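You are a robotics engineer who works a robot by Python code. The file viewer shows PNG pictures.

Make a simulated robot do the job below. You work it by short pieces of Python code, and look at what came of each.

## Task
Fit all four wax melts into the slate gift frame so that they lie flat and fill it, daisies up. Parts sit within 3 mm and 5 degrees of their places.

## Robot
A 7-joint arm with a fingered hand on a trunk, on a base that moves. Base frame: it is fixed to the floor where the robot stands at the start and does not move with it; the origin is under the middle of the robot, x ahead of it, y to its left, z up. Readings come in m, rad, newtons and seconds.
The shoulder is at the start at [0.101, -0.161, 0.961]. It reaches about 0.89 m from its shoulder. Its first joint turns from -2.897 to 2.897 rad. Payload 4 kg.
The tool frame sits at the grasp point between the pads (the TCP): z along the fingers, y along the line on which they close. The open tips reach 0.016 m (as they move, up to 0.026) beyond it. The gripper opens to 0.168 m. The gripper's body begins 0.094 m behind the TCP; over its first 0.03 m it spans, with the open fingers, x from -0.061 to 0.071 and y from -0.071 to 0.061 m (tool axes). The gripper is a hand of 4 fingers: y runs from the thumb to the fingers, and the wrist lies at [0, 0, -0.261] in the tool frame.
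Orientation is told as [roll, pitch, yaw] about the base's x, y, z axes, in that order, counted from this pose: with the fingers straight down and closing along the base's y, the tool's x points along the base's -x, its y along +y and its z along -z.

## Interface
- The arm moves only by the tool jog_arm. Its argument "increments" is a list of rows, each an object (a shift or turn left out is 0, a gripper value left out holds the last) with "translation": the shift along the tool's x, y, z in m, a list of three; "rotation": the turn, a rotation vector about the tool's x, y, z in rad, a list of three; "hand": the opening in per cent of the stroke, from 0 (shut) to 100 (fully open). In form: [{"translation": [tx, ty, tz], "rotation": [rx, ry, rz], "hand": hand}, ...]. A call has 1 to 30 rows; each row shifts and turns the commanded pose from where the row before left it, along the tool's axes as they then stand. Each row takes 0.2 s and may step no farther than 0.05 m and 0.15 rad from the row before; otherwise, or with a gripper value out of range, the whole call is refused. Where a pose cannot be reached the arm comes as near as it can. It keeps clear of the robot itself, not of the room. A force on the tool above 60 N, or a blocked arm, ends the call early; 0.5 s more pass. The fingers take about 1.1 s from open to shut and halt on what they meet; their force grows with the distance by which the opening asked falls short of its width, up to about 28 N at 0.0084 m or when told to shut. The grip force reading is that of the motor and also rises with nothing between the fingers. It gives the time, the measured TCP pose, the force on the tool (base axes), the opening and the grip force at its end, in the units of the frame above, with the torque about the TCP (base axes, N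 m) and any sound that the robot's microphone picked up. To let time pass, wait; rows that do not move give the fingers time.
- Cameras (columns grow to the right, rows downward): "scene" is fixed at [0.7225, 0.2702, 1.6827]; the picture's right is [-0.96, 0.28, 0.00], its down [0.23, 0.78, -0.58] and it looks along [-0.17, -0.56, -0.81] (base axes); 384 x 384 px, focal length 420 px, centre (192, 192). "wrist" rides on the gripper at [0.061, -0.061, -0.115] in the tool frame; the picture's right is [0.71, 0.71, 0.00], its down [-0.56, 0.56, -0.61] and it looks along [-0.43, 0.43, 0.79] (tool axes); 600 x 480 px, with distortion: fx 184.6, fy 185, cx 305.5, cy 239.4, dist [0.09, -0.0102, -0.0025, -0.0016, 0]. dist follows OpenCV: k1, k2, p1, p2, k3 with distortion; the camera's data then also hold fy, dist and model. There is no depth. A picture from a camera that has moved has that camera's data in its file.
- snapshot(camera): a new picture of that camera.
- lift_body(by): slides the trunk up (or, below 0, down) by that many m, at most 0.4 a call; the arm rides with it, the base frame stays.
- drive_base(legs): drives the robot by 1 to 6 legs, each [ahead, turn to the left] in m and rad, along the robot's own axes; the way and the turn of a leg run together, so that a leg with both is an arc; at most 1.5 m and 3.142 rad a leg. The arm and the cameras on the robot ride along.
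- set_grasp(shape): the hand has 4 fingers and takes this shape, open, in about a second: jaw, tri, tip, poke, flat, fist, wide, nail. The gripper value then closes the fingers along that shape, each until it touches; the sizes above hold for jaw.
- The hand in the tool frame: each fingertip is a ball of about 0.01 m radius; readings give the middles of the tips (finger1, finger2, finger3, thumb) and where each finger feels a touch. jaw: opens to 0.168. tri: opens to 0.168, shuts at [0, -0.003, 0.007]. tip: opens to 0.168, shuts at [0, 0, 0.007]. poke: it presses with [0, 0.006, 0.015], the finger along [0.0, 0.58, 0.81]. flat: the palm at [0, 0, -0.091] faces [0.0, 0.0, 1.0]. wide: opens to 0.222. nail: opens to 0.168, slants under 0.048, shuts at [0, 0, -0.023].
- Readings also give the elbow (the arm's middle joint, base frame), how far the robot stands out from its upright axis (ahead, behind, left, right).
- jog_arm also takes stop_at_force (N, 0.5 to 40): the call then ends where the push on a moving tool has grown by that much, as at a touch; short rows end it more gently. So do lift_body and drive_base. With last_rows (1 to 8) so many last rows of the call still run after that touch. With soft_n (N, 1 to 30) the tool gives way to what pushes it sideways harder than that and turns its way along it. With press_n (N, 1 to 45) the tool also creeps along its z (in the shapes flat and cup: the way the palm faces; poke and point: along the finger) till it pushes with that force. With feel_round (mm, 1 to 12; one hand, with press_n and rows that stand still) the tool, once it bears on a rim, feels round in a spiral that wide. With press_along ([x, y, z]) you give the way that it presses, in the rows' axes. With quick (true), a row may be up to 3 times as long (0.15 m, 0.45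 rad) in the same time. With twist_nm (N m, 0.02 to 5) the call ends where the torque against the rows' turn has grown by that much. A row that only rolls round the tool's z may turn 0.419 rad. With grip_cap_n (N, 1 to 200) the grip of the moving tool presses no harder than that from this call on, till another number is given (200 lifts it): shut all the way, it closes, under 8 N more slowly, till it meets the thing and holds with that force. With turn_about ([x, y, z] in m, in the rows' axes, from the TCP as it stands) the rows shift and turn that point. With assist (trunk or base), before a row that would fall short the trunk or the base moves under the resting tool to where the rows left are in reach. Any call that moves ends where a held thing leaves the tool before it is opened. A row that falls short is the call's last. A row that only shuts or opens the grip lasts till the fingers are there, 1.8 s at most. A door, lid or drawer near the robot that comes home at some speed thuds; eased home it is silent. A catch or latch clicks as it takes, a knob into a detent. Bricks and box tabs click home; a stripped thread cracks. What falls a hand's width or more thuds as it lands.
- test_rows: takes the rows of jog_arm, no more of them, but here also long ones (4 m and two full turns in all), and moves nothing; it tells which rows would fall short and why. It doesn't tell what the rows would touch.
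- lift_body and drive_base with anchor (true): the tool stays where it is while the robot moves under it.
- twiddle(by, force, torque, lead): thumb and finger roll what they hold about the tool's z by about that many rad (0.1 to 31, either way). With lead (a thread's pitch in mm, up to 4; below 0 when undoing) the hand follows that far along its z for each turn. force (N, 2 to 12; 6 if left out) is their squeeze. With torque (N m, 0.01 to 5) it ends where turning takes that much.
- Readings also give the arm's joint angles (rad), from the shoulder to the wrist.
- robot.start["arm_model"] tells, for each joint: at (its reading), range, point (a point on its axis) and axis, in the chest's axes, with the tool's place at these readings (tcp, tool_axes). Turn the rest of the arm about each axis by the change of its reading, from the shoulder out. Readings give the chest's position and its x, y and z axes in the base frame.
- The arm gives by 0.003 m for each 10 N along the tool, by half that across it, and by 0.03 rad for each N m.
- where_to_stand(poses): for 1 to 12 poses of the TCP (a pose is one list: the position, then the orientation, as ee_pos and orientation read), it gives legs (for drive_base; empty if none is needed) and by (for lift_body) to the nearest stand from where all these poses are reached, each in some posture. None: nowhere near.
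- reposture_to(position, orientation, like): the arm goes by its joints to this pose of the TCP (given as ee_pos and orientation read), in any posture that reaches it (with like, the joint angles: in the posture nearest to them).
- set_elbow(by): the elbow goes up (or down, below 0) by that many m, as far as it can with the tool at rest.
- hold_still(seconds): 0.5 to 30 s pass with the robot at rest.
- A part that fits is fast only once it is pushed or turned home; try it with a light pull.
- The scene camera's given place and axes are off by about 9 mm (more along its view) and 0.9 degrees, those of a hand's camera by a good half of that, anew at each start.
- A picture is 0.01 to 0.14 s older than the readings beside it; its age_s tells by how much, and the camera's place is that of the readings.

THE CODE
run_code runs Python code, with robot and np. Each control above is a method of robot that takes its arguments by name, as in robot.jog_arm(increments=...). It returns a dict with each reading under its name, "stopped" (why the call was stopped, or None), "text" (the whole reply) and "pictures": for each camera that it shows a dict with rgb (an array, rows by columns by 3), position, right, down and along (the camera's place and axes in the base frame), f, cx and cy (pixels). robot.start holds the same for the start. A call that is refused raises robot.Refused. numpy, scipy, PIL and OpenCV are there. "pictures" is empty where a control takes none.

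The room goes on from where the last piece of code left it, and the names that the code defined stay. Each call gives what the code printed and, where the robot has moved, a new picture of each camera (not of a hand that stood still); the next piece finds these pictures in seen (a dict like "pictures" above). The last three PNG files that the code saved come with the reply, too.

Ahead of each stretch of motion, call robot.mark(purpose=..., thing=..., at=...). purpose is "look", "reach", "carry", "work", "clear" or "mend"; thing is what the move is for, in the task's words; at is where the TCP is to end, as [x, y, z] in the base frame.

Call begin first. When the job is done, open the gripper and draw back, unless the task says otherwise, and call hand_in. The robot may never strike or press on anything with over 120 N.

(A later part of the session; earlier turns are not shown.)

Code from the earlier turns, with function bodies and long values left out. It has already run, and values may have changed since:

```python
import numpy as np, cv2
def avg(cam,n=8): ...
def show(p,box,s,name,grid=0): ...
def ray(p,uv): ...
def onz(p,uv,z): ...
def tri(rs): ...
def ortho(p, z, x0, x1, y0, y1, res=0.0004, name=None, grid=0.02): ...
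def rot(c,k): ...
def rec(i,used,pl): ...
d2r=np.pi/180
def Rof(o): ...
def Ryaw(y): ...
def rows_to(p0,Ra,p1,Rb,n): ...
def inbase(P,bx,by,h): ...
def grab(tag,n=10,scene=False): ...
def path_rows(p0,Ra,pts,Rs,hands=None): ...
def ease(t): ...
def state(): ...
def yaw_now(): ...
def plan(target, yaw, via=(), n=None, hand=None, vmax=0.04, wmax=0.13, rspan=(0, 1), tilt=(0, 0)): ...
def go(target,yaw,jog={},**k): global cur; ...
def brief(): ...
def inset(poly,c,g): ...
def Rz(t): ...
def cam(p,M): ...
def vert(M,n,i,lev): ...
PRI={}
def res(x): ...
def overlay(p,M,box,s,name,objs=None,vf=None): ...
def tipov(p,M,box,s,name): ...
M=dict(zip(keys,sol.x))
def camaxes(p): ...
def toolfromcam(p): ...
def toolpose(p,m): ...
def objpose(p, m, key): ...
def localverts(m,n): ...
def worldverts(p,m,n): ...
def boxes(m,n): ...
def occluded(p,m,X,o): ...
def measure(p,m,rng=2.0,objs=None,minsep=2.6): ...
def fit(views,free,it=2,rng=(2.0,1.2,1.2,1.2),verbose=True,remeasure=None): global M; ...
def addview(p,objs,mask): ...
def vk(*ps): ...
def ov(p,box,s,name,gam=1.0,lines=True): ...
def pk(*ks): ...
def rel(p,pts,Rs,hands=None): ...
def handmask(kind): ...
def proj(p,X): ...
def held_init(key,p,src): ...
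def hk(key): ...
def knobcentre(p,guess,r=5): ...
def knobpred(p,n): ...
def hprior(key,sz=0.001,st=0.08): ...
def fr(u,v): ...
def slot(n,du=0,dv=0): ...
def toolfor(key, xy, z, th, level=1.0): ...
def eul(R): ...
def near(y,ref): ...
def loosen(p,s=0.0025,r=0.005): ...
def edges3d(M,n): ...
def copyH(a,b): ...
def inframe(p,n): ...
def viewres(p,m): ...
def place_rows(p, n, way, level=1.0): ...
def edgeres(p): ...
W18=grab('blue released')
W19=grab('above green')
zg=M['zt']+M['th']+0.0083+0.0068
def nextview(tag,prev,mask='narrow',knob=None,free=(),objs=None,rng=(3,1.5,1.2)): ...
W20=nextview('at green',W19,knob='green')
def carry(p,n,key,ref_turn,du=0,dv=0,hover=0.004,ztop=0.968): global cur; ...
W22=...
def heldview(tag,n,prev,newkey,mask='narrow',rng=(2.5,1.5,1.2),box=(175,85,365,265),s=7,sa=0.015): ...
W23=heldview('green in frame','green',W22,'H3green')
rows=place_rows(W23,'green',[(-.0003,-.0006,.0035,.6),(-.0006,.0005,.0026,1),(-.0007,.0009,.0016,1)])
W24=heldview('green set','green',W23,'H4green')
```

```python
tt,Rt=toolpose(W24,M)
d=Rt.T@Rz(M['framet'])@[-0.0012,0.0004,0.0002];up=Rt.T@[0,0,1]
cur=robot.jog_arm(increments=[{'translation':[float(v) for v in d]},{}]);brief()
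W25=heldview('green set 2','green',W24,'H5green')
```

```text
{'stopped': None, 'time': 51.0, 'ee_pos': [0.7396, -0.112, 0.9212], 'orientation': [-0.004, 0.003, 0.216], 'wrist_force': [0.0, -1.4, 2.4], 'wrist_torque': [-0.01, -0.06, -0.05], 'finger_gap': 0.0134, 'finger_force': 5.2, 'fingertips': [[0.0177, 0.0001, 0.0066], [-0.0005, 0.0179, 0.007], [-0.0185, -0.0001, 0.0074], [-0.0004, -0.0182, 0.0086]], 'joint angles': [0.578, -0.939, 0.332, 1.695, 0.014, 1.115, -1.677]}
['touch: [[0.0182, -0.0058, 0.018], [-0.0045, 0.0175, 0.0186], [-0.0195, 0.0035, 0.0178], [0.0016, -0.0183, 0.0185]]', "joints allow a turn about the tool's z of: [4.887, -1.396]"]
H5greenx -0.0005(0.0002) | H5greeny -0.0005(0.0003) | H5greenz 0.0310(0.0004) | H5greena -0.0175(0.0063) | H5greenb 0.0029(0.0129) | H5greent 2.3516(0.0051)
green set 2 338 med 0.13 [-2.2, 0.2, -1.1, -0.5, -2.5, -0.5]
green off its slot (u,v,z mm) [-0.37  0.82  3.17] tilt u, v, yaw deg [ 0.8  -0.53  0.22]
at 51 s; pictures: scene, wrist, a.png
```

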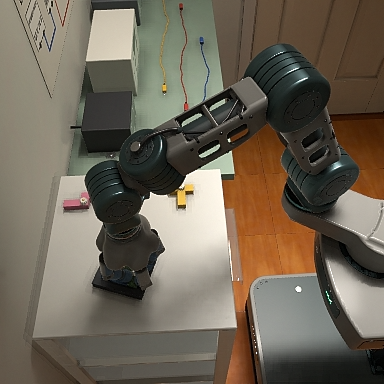

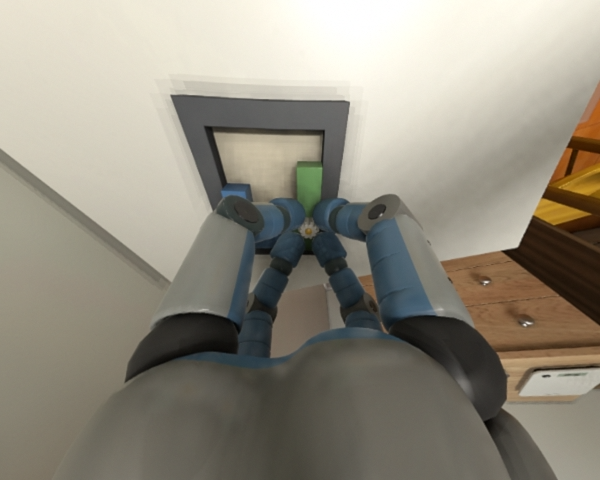

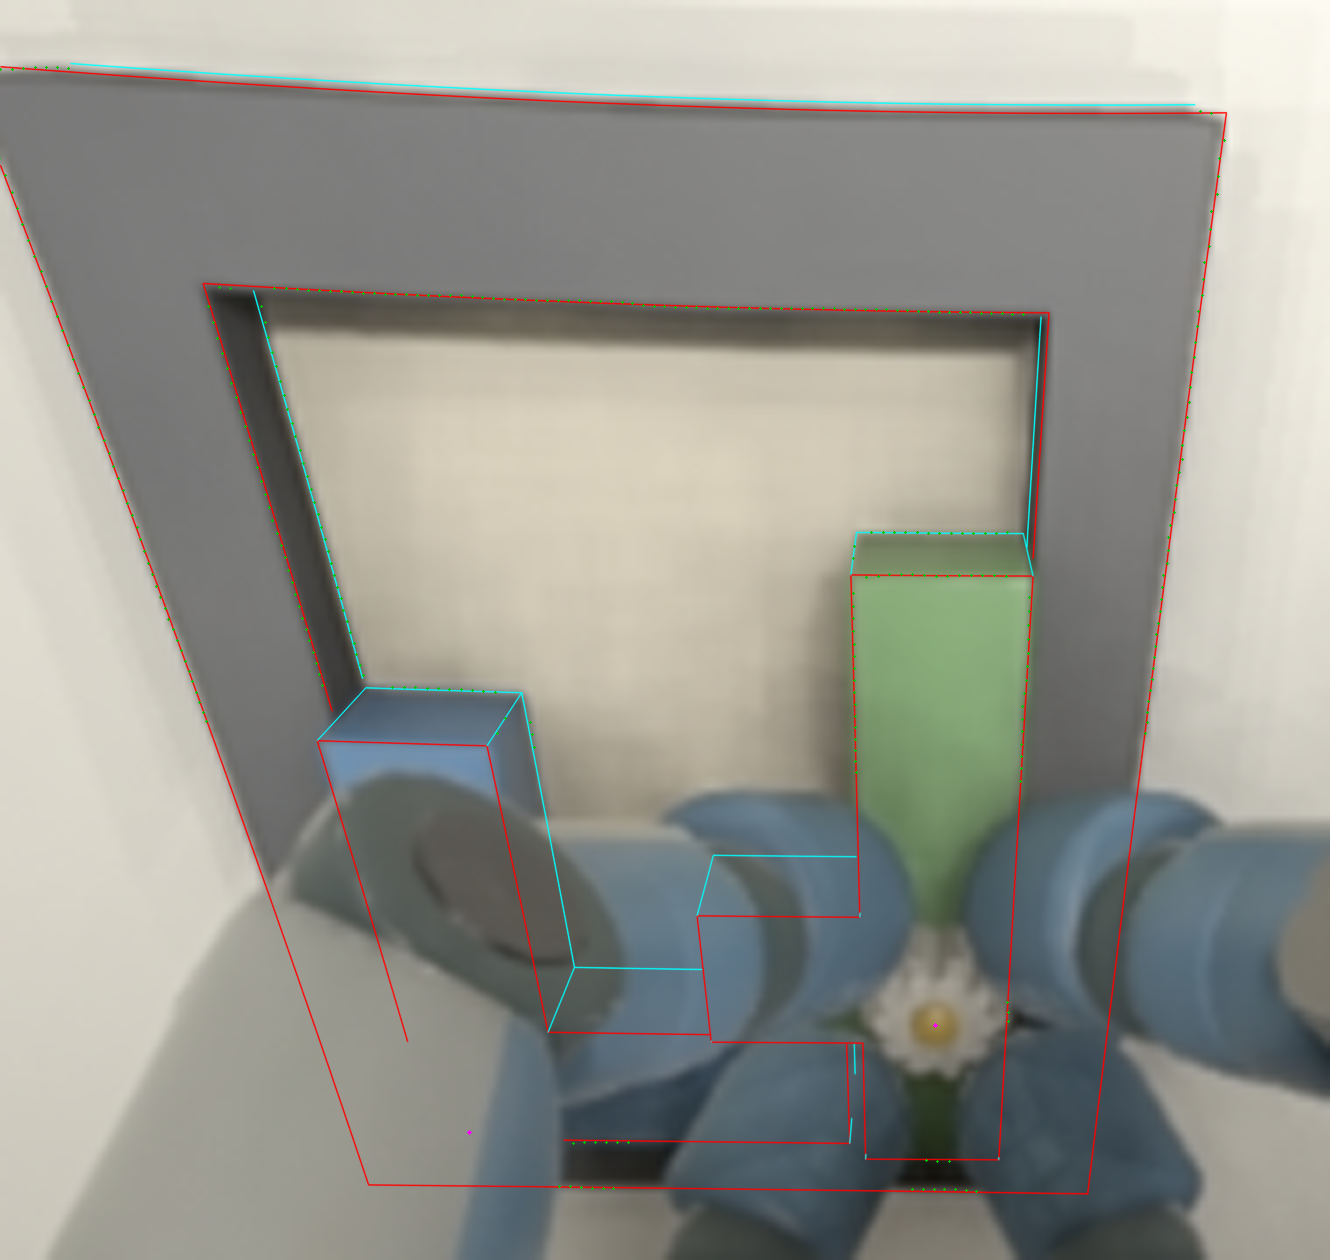

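```python
def release(p,n,hand=14):
    global cur
    t,R=objpose(p,M,p['objs'][n]);k='P'+n
    M[k+'x'],M[k+'y'],M[k+'t']=float(t[0]),float(t[1]),float(np.arctan2(R[1,0],R[0,0]))
    tt,Rt=toolpose(p,M);up=Rt.T@[0,0,1]
    robot.mark(purpose='clear',thing=n+' wax melt',at=[tt[0],tt[1],tt[2]+0.026])
    cur=robot.jog_arm(increments=[{'hand':hand}]+[{'translation':[float(v) for v in up*s]} for s in (0.005,0.010,0.011)]);brief()
    o=dict(p['objs']);o[n]=k
    w=nextview(n+' released',p,knob=n,free=pk(*[v for v in o.values() if v[0]=='P']),objs=o)
    for m,v in o.items():
        if v[0]=='P': inframe(w,m)
    return w
W26=release(W25,'green')
ov(W26,(175,85,365,265),7,'a.png',0.7)
```

```text
{'stopped': None, 'time': 52.6, 'ee_pos': [0.7374, -0.1105, 0.948], 'orientation': [-0.004, 0.005, 0.218], 'wrist_force': [0.2, -0.2, 0.2], 'wrist_torque': [-0.02, 0.03, -0.03], 'finger_gap': 0.0251, 'finger_force': 0.0, 'fingertips': [[0.0214, -0.0001, 0.0066], [-0.0003, 0.0224, 0.0062], [-0.0215, 0.0005, 0.0076], [0.0001, -0.0212, 0.0058]], 'joint angles': [0.564, -0.923, 0.295, 1.655, 0.012, 1.194, -1.684]}
["joints allow a turn about the tool's z of: [4.887, -1.396]"]
Pbluex 0.7979(0.0006) | Pbluey -0.1272(0.0004) | Pbluet -2.1427(0.0171) | Pgreenx 0.7392(0.0001) | Pgreeny -0.1114(0.0001) | Pgreent 2.5668(0.0039)
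green released 360 med 0.1 [-1.4, 0.7, -1.8, -0.9, -2.3, 0.3]
tool [ 0.7378 -0.1107  0.947 ] [-4.200e-03  1.000e-04  2.185e-01]
blue off its slot (u,v,z mm) [0.3  0.87 0.  ] tilt u, v, yaw deg [0.   0.   0.31]
green off its slot (u,v,z mm) [-0.8   1.04  0.  ] tilt u, v, yaw deg [0.   0.   0.14]
at 53 s; pictures: scene, wrist, a.png
```

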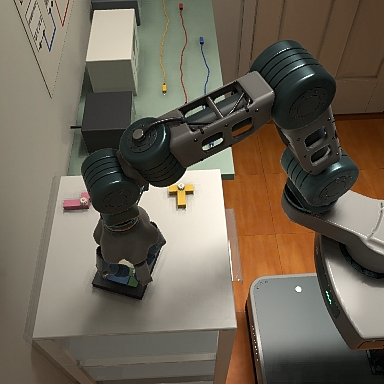

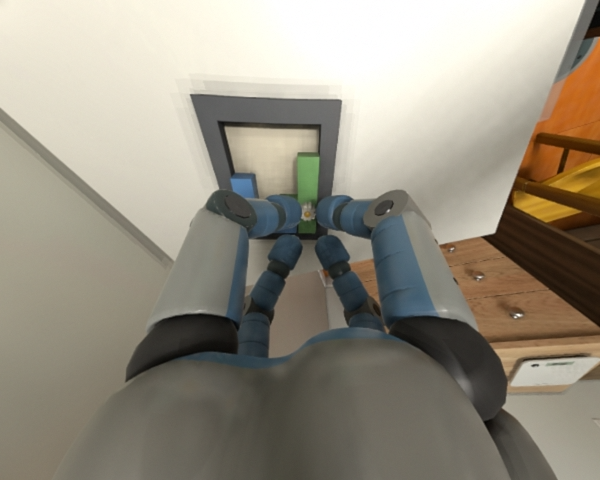

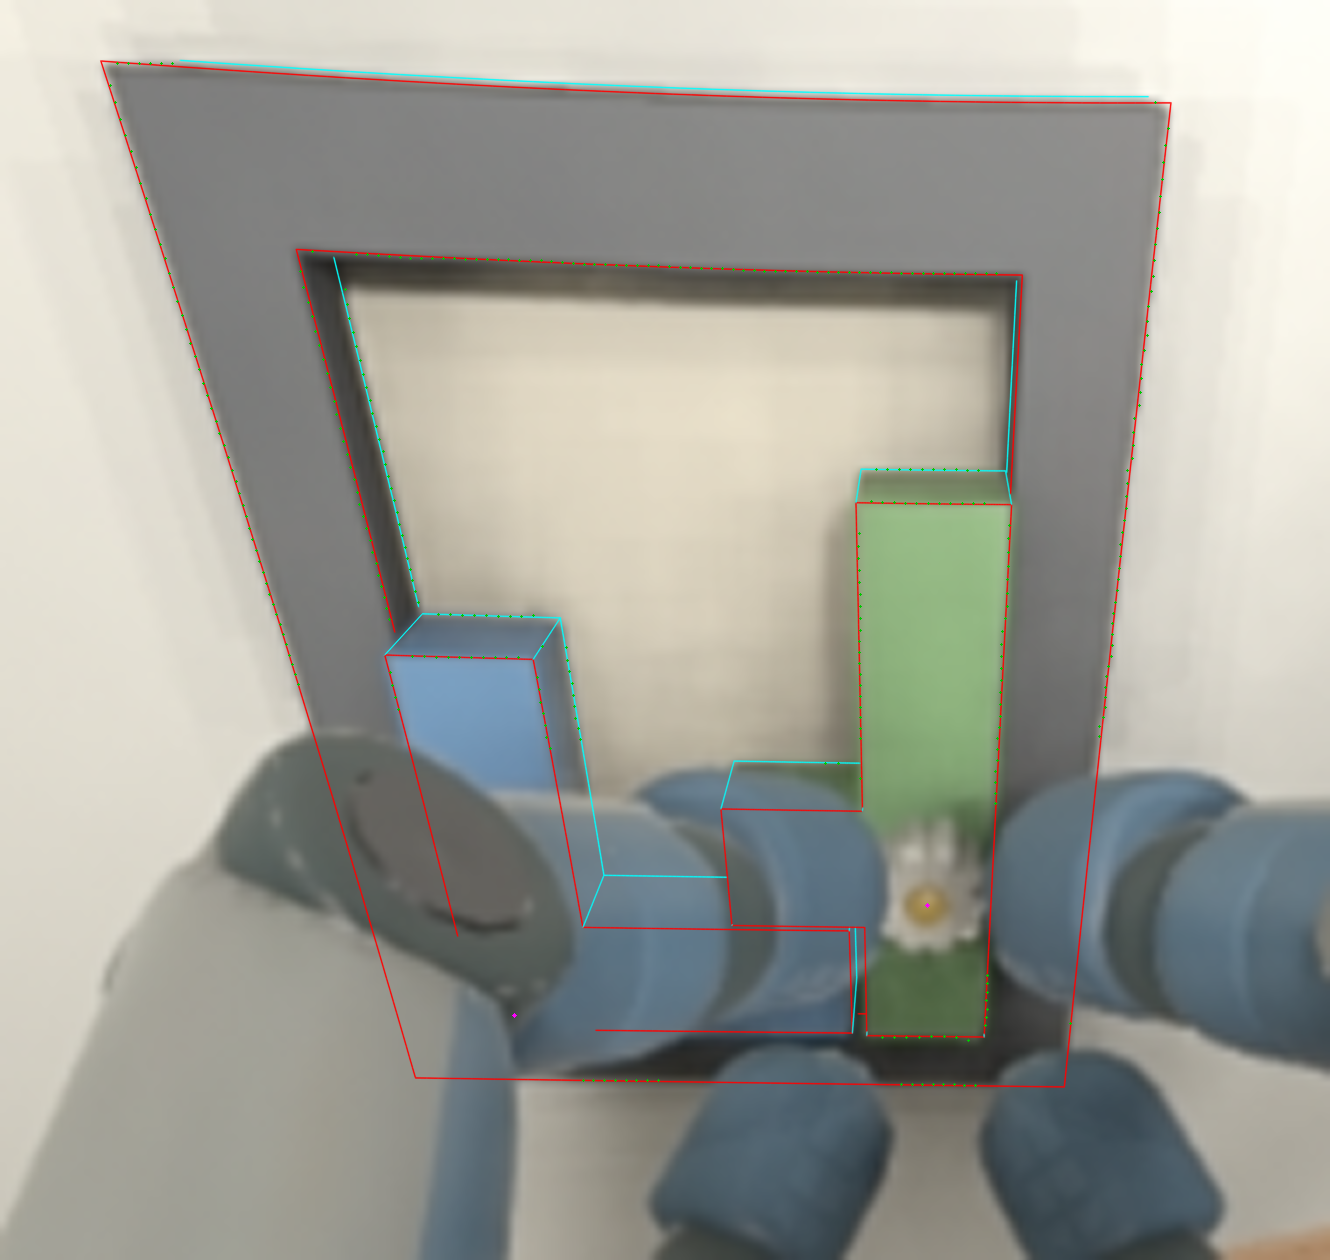

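```python
xy=[M['yellowx'],M['yellowy']];psi=M['yellowt']-45*d2r
robot.mark(purpose='reach',thing='yellow wax melt',at=xy+[0.910])
p0,_=state()
go(xy+[0.926],psi,via=[[p0[0]-0.02,p0[1]-0.02,0.96],[xy[0],xy[1],0.965]],wmax=0.145);
W27=grab('above yellow');addview(W27,W26['objs'],'narrow');loosen(W27)
W27['knobs']={'yellow':knobcentre(W27,knobpred(W27,'yellow'))}
fit([W27],vk(W27),it=4,rng=(4,2.5,1.5,1.2));print(toolpose(W27,M)[0],xy,eul(toolpose(W27,M)[1]),psi)
ov(W27,(0,0,600,400),2,'a.png',0.7);ov(W27,(240,120,380,280),7,'b.png',0.7)
S27=avg('scene');S27['mask']=np.zeros((384,384),np.uint8);S27['objs']={k:v for k,v in W27['objs'].items() if k!='yellow'};ov(S27,(85,222,175,308),10,'c.png',0.8)
```

```text
{'stopped': None, 'time': 55.2, 'ee_pos': [0.5971, -0.2955, 0.9225], 'orientation': [0.006, 0.005, -1.04], 'wrist_force': [-0.6, -0.4, 0.8], 'wrist_torque': [-0.01, 0.01, -0.04], 'finger_gap': 0.0251, 'finger_force': 0.0, 'fingertips': [[0.0214, -0.0001, 0.0066], [-0.0003, 0.0224, 0.0062], [-0.0215, 0.0005, 0.0076], [0.0001, -0.0212, 0.0058]], 'joint angles': [0.937, -0.82, 0.061, 2.051, -0.017, 1.031, -0.873]}
["joints allow a turn about the tool's z of: [4.189, -2.094]"]

above yellow 308 med 0.11 [0.5, 0.8, -0.8, -1.4, -1.3, -1.3]
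[ 0.59735293 -0.29462269  0.92275518] [0.5950242115916488, -0.29436967134277087] [ 0.00631054  0.00490286 -1.0401967 ] -1.0347748522246814
scene noise 0.711909520231034
at 55 s; pictures: scene, wrist, a.png, b.png, c.png
```

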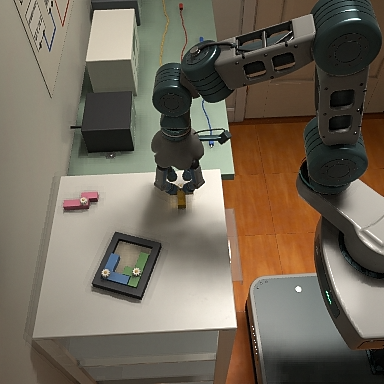

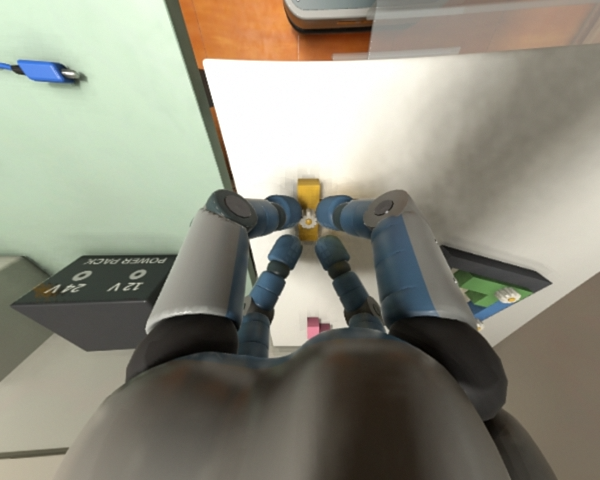

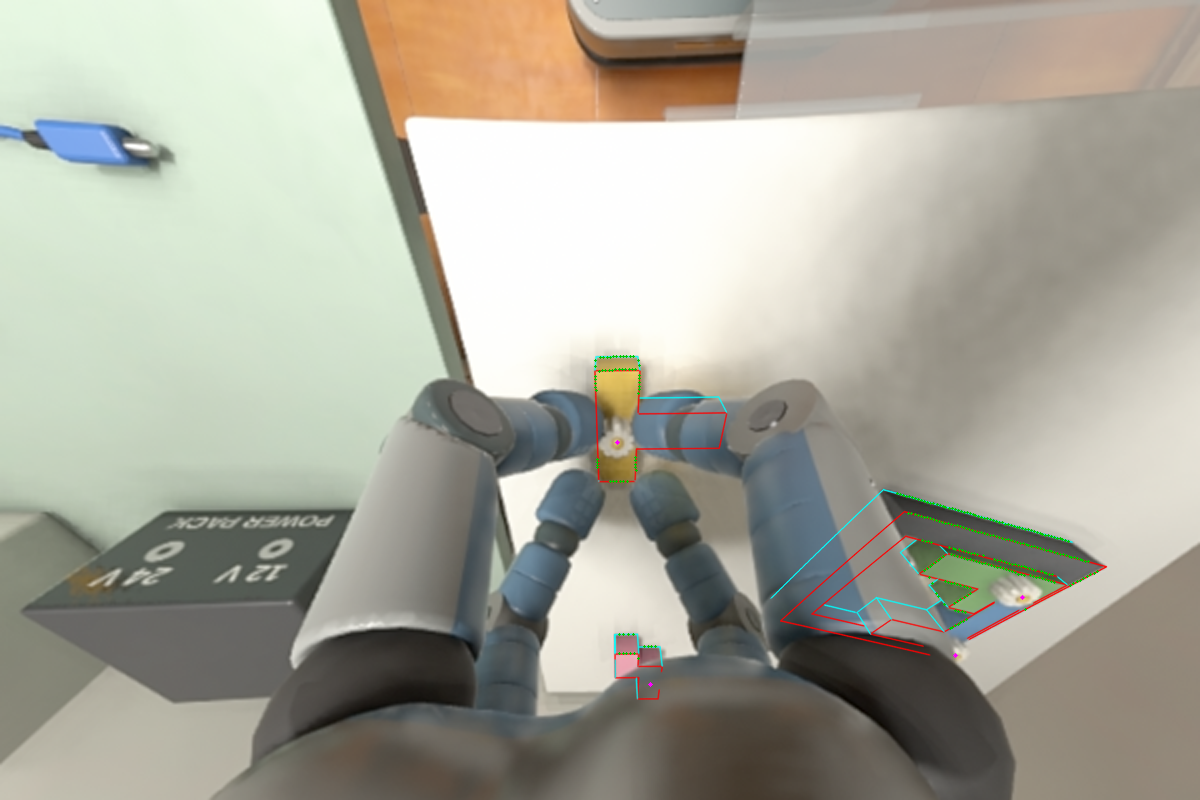

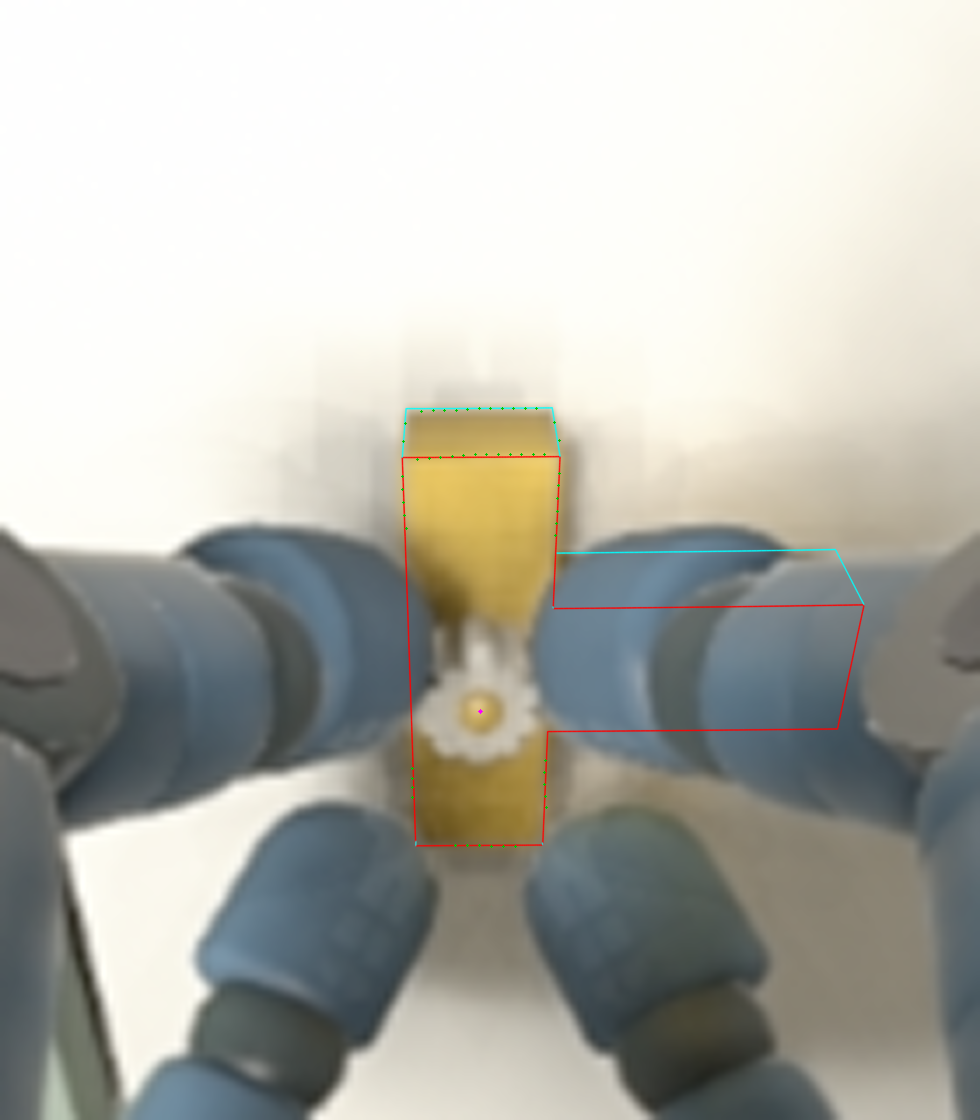

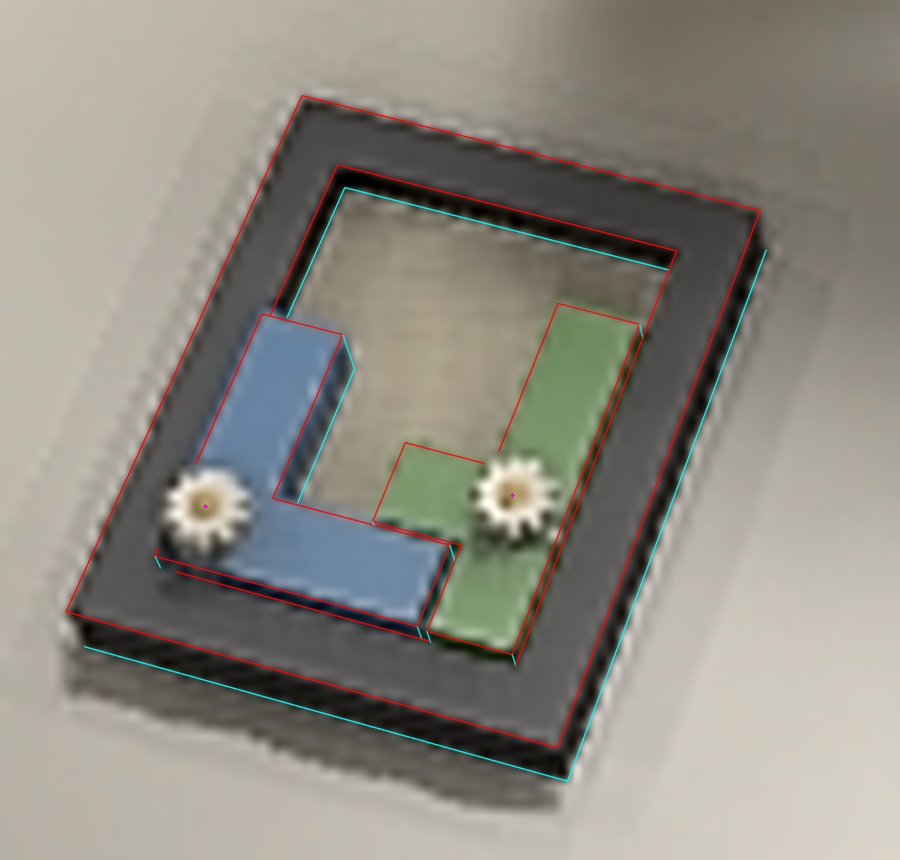

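```python
zs=[0.921,0.917,0.9125,zg,zg]
cur=robot.jog_arm(increments=rel(W27,[xy+[z] for z in zs],[Ryaw(psi)]*len(zs)));brief()
W28=nextview('at yellow',W27,knob='yellow');print(xy,zg,psi)
ov(W28,(240,120,380,280),7,'b.png',0.7)
```

```text
{'stopped': None, 'time': 56.4, 'ee_pos': [0.5955, -0.2957, 0.9126], 'orientation': [-0.003, 0.002, -1.031], 'wrist_force': [0.1, -0.7, -0.2], 'wrist_torque': [-0.01, -0.01, 0.0], 'finger_gap': 0.0251, 'finger_force': 0.1, 'fingertips': [[0.0214, -0.0001, 0.0066], [-0.0003, 0.0224, 0.0062], [-0.0215, 0.0005, 0.0076], [0.0001, -0.0212, 0.0058]], 'joint angles': [0.937, -0.831, 0.073, 2.079, 0.0, 0.991, -0.887]}
["joints allow a turn about the tool's z of: [4.189, -2.094]"]

at yellow 304 med 0.13 [0.4, 1.3, -0.3, -1.0, -0.4, -0.4]
tool [ 0.5954 -0.2945  0.9114] [-3.0000e-04  6.0000e-04 -1.0309e+00]
[0.5950242115916488, -0.29436967134277087] 0.9102770222413915 -1.0347748522246814
at 56 s; pictures: scene, wrist, b.png
```

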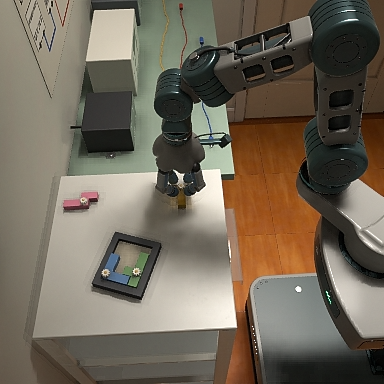

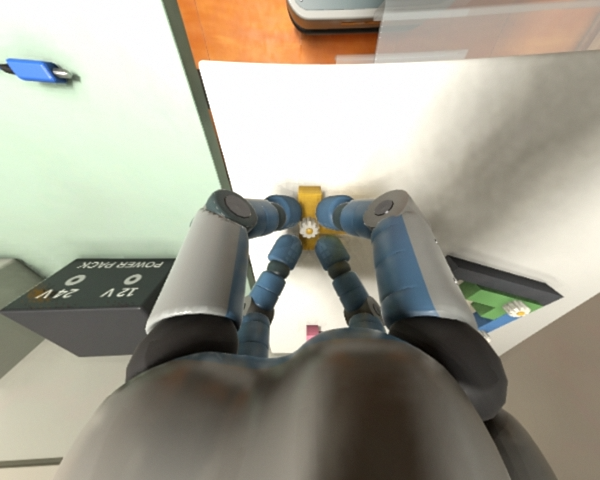

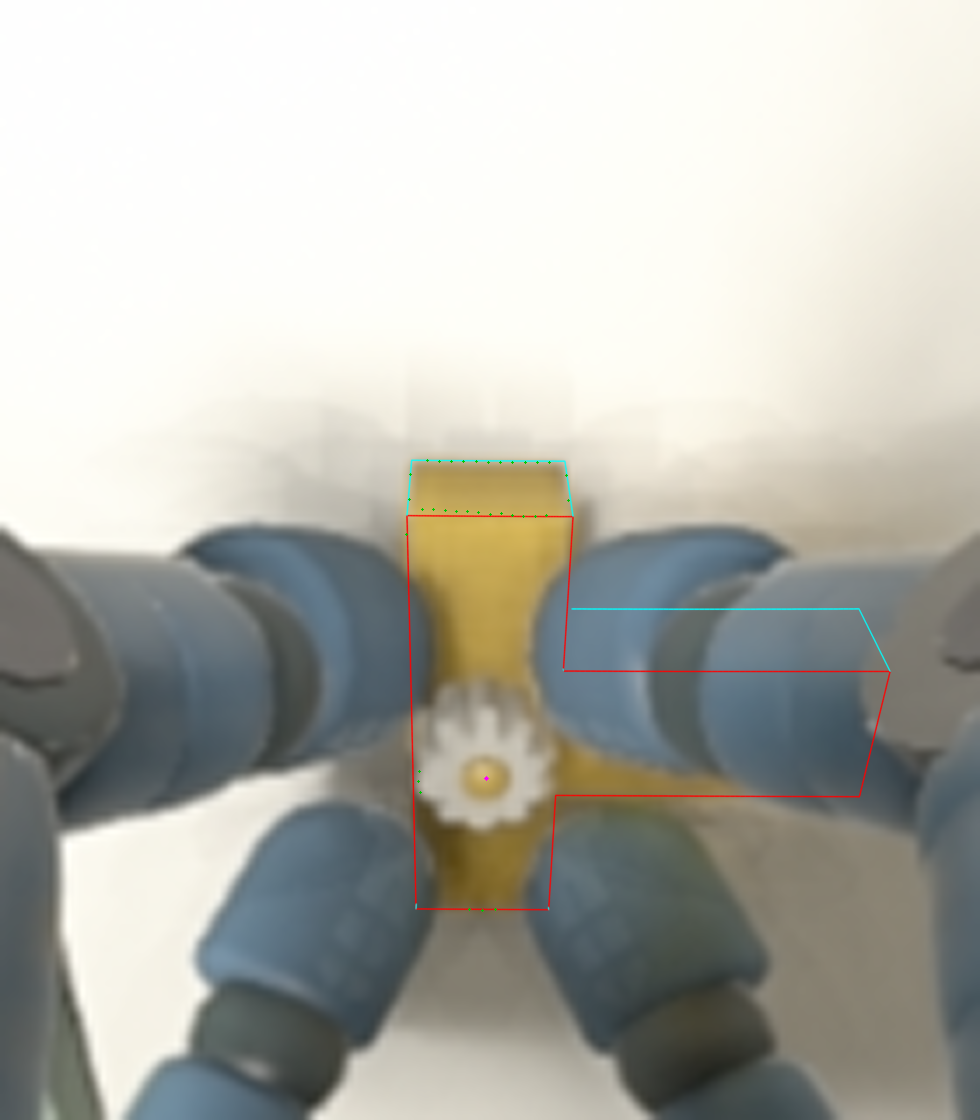

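```python
t,R=toolpose(W28,M);d=R.T@(np.array(xy+[0.9101])-t)
cur=robot.jog_arm(increments=[{'translation':[float(v) for v in d]},{'hand':0}],grip_cap_n=5);brief()
for s in 'xyt': M['Gyellow'+s]=M['yellow'+s];PRI['Gyellow'+s]=(M['yellow'+s],0.002 if s!='t' else 0.01)
o=dict(W28['objs']);o['yellow']='Gyellow'
W29=nextview('grip yellow',W28,knob='yellow',free=pk('Gyellow'),objs=o)
ov(W29,(240,120,380,280),7,'b.png',0.7)
```

```text
{'stopped': None, 'time': 57.5, 'ee_pos': [0.5939, -0.2944, 0.9114], 'orientation': [-0.003, 0.002, -1.031], 'wrist_force': [0.2, -0.7, 1.7], 'wrist_torque': [-0.01, 0.01, 0.02], 'finger_gap': 0.0162, 'finger_force': 4.9, 'fingertips': [[0.0183, -0.0005, 0.0073], [-0.0001, 0.0187, 0.0074], [-0.0166, 0.0, 0.0072], [-0.0008, -0.0163, 0.0067]], 'joint angles': [0.939, -0.833, 0.072, 2.084, 0.0, 0.988, -0.887]}
['touch: [[0.0192, -0.0049, 0.0186], [-0.0037, 0.0193, 0.0175], [-0.0172, 0.0045, 0.017], [0.005, -0.0179, 0.0165]]', "joints allow a turn about the tool's z of: [4.189, -2.094]"]
Gyellowx 0.5952(0.0004) | Gyellowy -0.2942(0.0005) | Gyellowt -0.2418(0.0076)
grip yellow 299 med 0.11 [0.0, 0.4, -0.5, -0.8, -0.1, -1.1]
tool [ 0.5948 -0.2941  0.9106] [-5.0000e-04  1.0000e-03 -1.0305e+00]
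at 57 s; pictures: scene, wrist, b.png
```

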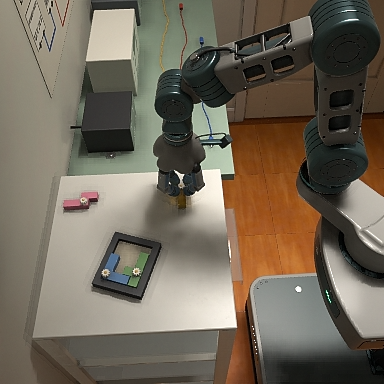

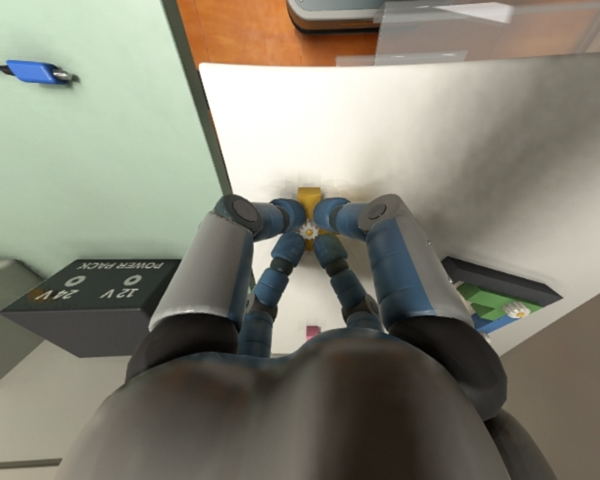

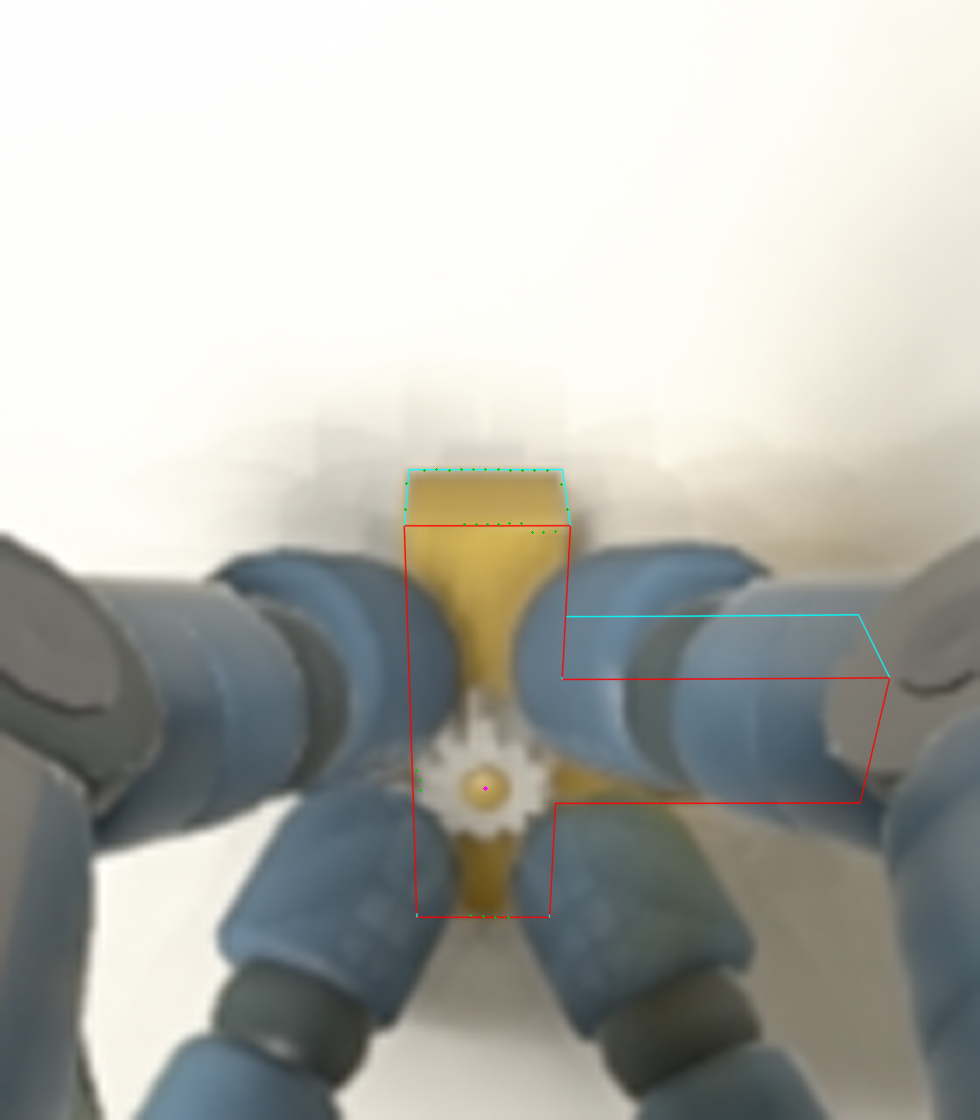

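```python
held_init('Hyellow',W29,'Gyellow');hprior('Hyellow')
ok=carry(W29,'yellow','Hyellow',-19*d2r,du=0.0015,dv=0.0006,hover=0.005,ztop=0.962)
if ok:
    W30=grab('yellow over frame');S30=avg('scene',5)
    copyH('Hyellow','H2yellow');o=dict(W29['objs']);o['yellow']='H2yellow';addview(W30,o,'narrow');loosen(W30)
    for s,v in zip('zabt',(0.0005,0.015,0.015,0.015)): PRI['H2yellow'+s]=(M['Hyellow'+s],v)
    W30['knobs']={'yellow':knobcentre(W30,knobpred(W30,'yellow'))}
    fit([W30],vk(W30)+hk('H2yellow'),it=4,rng=(3.5,2.5,1.5,1.2));inframe(W30,'yellow')
    ov(W30,(240,120,480,290),6,'a.png',0.7)
    p=dict(S30);p['rgb']=(S30['rgb']/255)**0.6*255;show(p,(85,200,185,305),10,'c.png')
```

```text
held init [-0.0003, 0.0003, 0.0308, -0.0003, -0.001, 0.7887]
15 [-59.28823178 -78.26119295] every row is in reach
{'stopped': None, 'time': 60.9, 'ee_pos': [0.7235, -0.1705, 0.9378], 'orientation': [-0.006, -0.004, -1.363], 'wrist_force': [0.1, -0.2, -0.9], 'wrist_torque': [-0.02, 0.0, 0.0], 'finger_gap': 0.0168, 'finger_force': 3.1, 'fingertips': [[0.0189, -0.0003, 0.0074], [-0.0001, 0.0187, 0.0074], [-0.0166, 0.0, 0.0072], [0.0002, -0.0176, 0.0063]], 'joint angles': [0.541, -0.737, 0.237, 1.77, 0.01, 1.136, -0.264]}
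['touch: [[0.0188, -0.0048, 0.0185], [-0.0038, 0.0191, 0.0178], [-0.0177, 0.0052, 0.0163], [0.0057, -0.0182, 0.0166]]', "joints allow a turn about the tool's z of: [3.491, -2.793]"]
scene noise 0.659849085441145
H2yellowx -0.0000(0.0004) | H2yellowy 0.0006(0.0004) | H2yellowz 0.0307(0.0004) | H2yellowa -0.0038(0.0145) | H2yellowb 0.0079(0.0082) | H2yellowt 0.7950(0.0133)
yellow over frame 330 med 0.15 [0.1, 1.1, 0.2, -1.8, -6.3, 1.6]
yellow off its slot (u,v,z mm) [ 0.61  0.63 19.23] tilt u, v, yaw deg [-0.55  0.12  0.56]
at 61 s; pictures: scene, wrist, a.png, c.png
```

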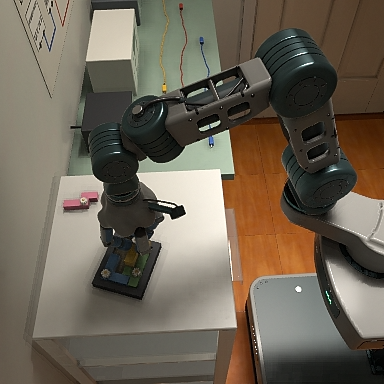

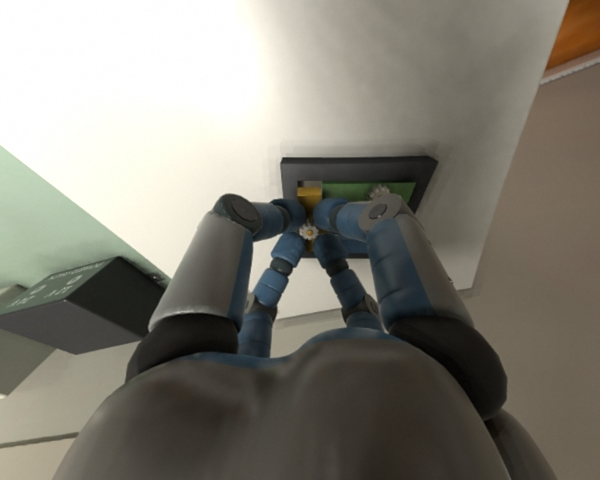

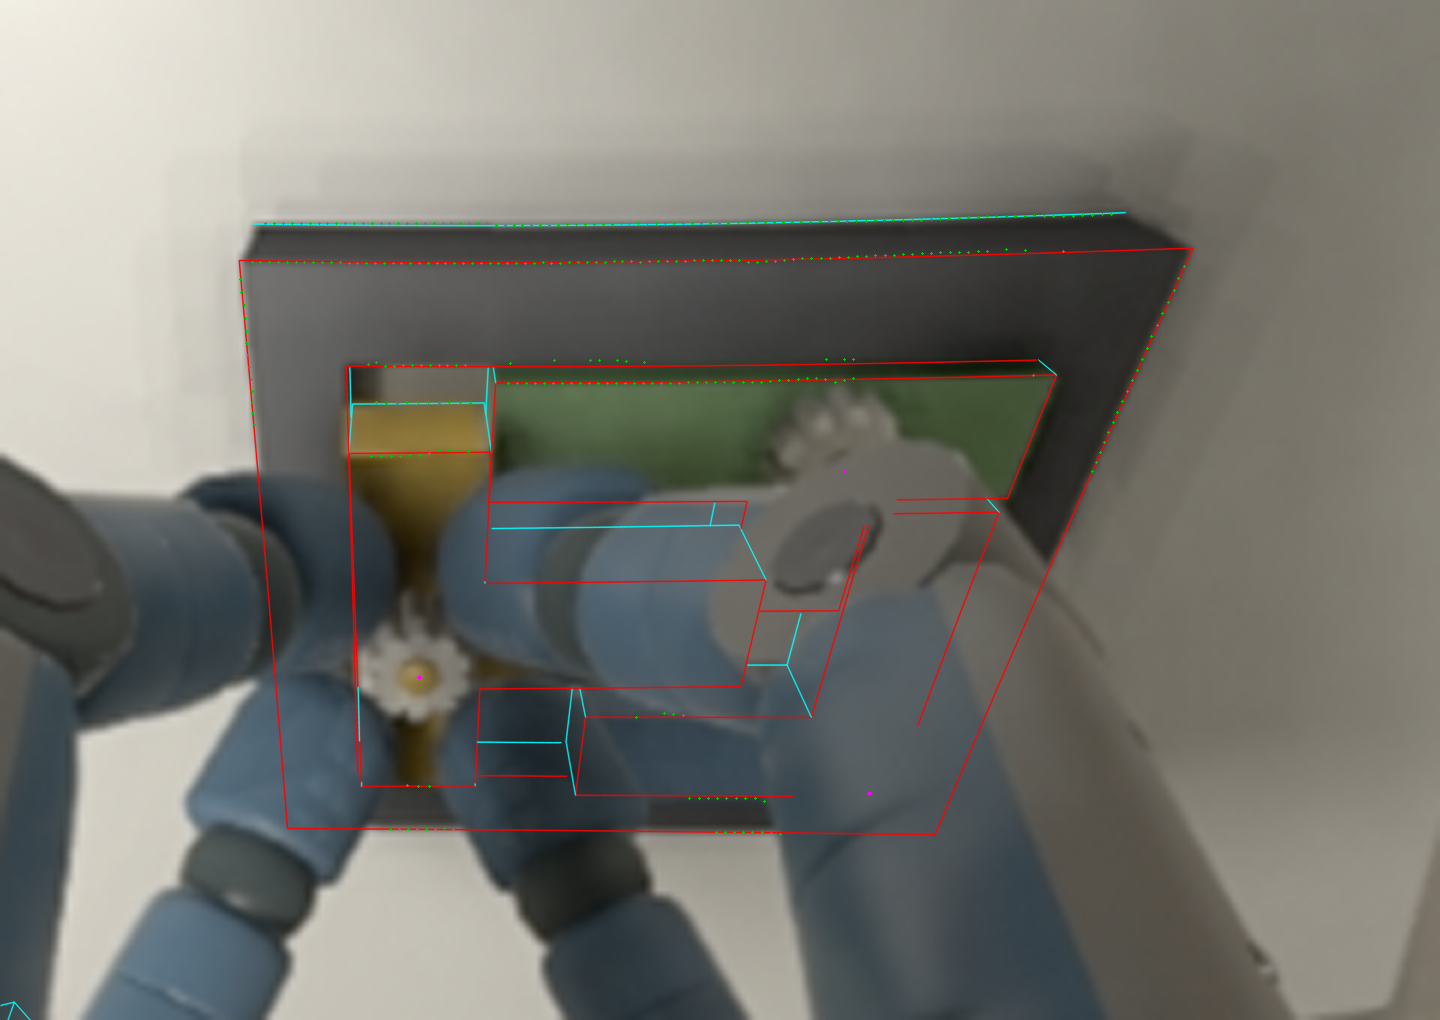

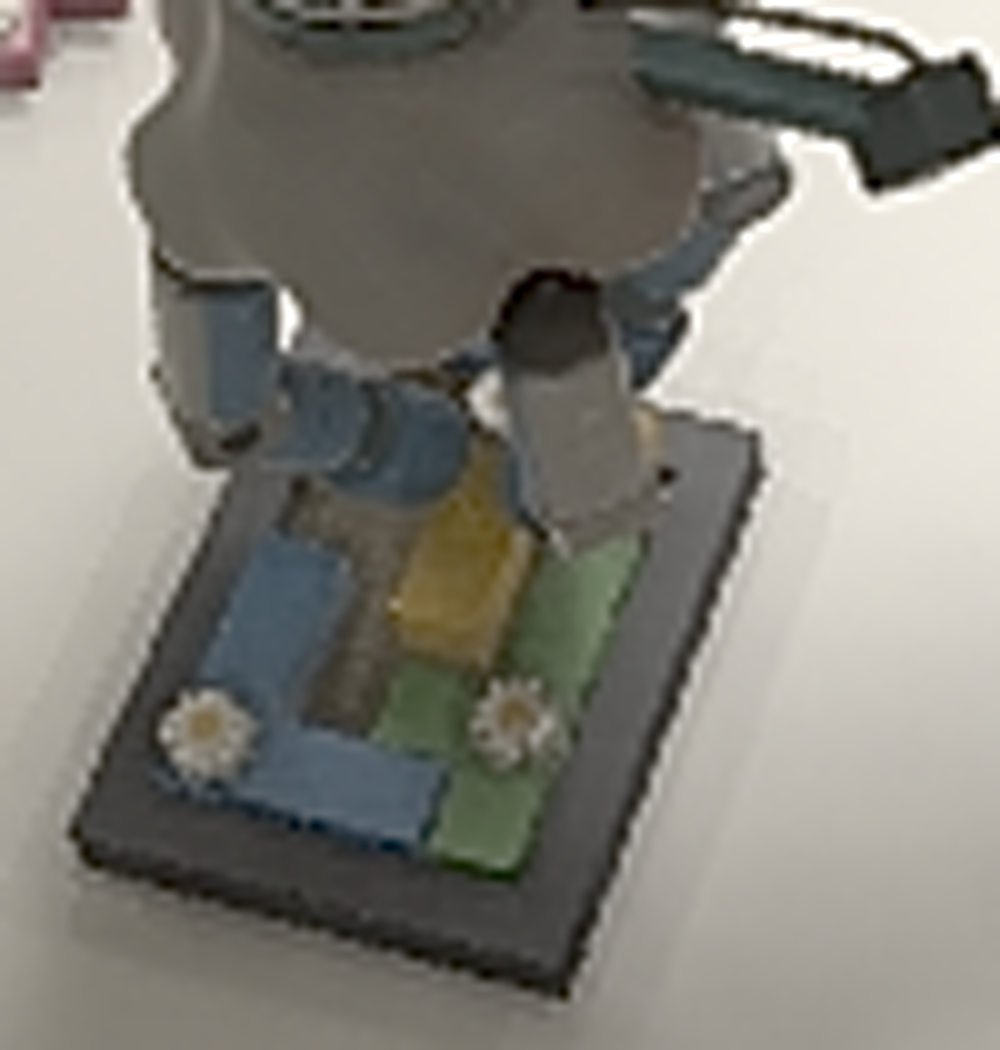

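```python
_measure=measure
def measure(p,m,rng=2.0,objs=None,minsep=2.6):
    _measure(p,m,rng,objs,minsep)
    H=[n for n,k in p['objs'].items() if k[0]=='H']
    if H and p.get('solo',True):
        keep=dict(p['meas']);o=p['objs'];p['objs']={H[0]:o[H[0]]}
        _measure(p,m,rng,None,1.8);keep.update(p['meas']);p['objs']=o;p['meas']=keep
fit([W30],vk(W30)+hk('H2yellow'),it=3,rng=(1.5,1.2,1.2));inframe(W30,'yellow');edgeres(W30)
ov(W30,(275,165,345,260),12,'a.png',0.6)
ov(W30,(275,165,345,260),12,'b.png',0.6,lines=False)
```

```text
H2yellowx 0.0001(0.0003) | H2yellowy 0.0007(0.0003) | H2yellowz 0.0307(0.0004) | H2yellowa 0.0000(0.0133) | H2yellowb 0.0061(0.0080) | H2yellowt 0.7900(0.0097)
yellow over frame 340 med 0.15 [0.1, 1.1, 0.2, -1.9, -6.3, 1.6]
yellow off its slot (u,v,z mm) [ 0.6   0.83 19.25] tilt u, v, yaw deg [-0.33  0.02  0.28]
blue [('3141', 4, 0.31), ('5101', 9, 0.39)]
yellow [('0111', 4, -0.0), ('1121', 3, 0.01), ('7000', 11, 0.07), ('7071', 2, -0.41), ('7101', 13, -0.44)]
green [('1121', 39, -0.16)]
frame [('0111', 13, -0.11), ('1121', 16, 0.01), ('2131', 20, -0.06), ('3000', 94, 0.08), ('3101', 86, -0.11), ('7141', 24, 0.54)]
at 61 s; pictures: a.png, b.png
```

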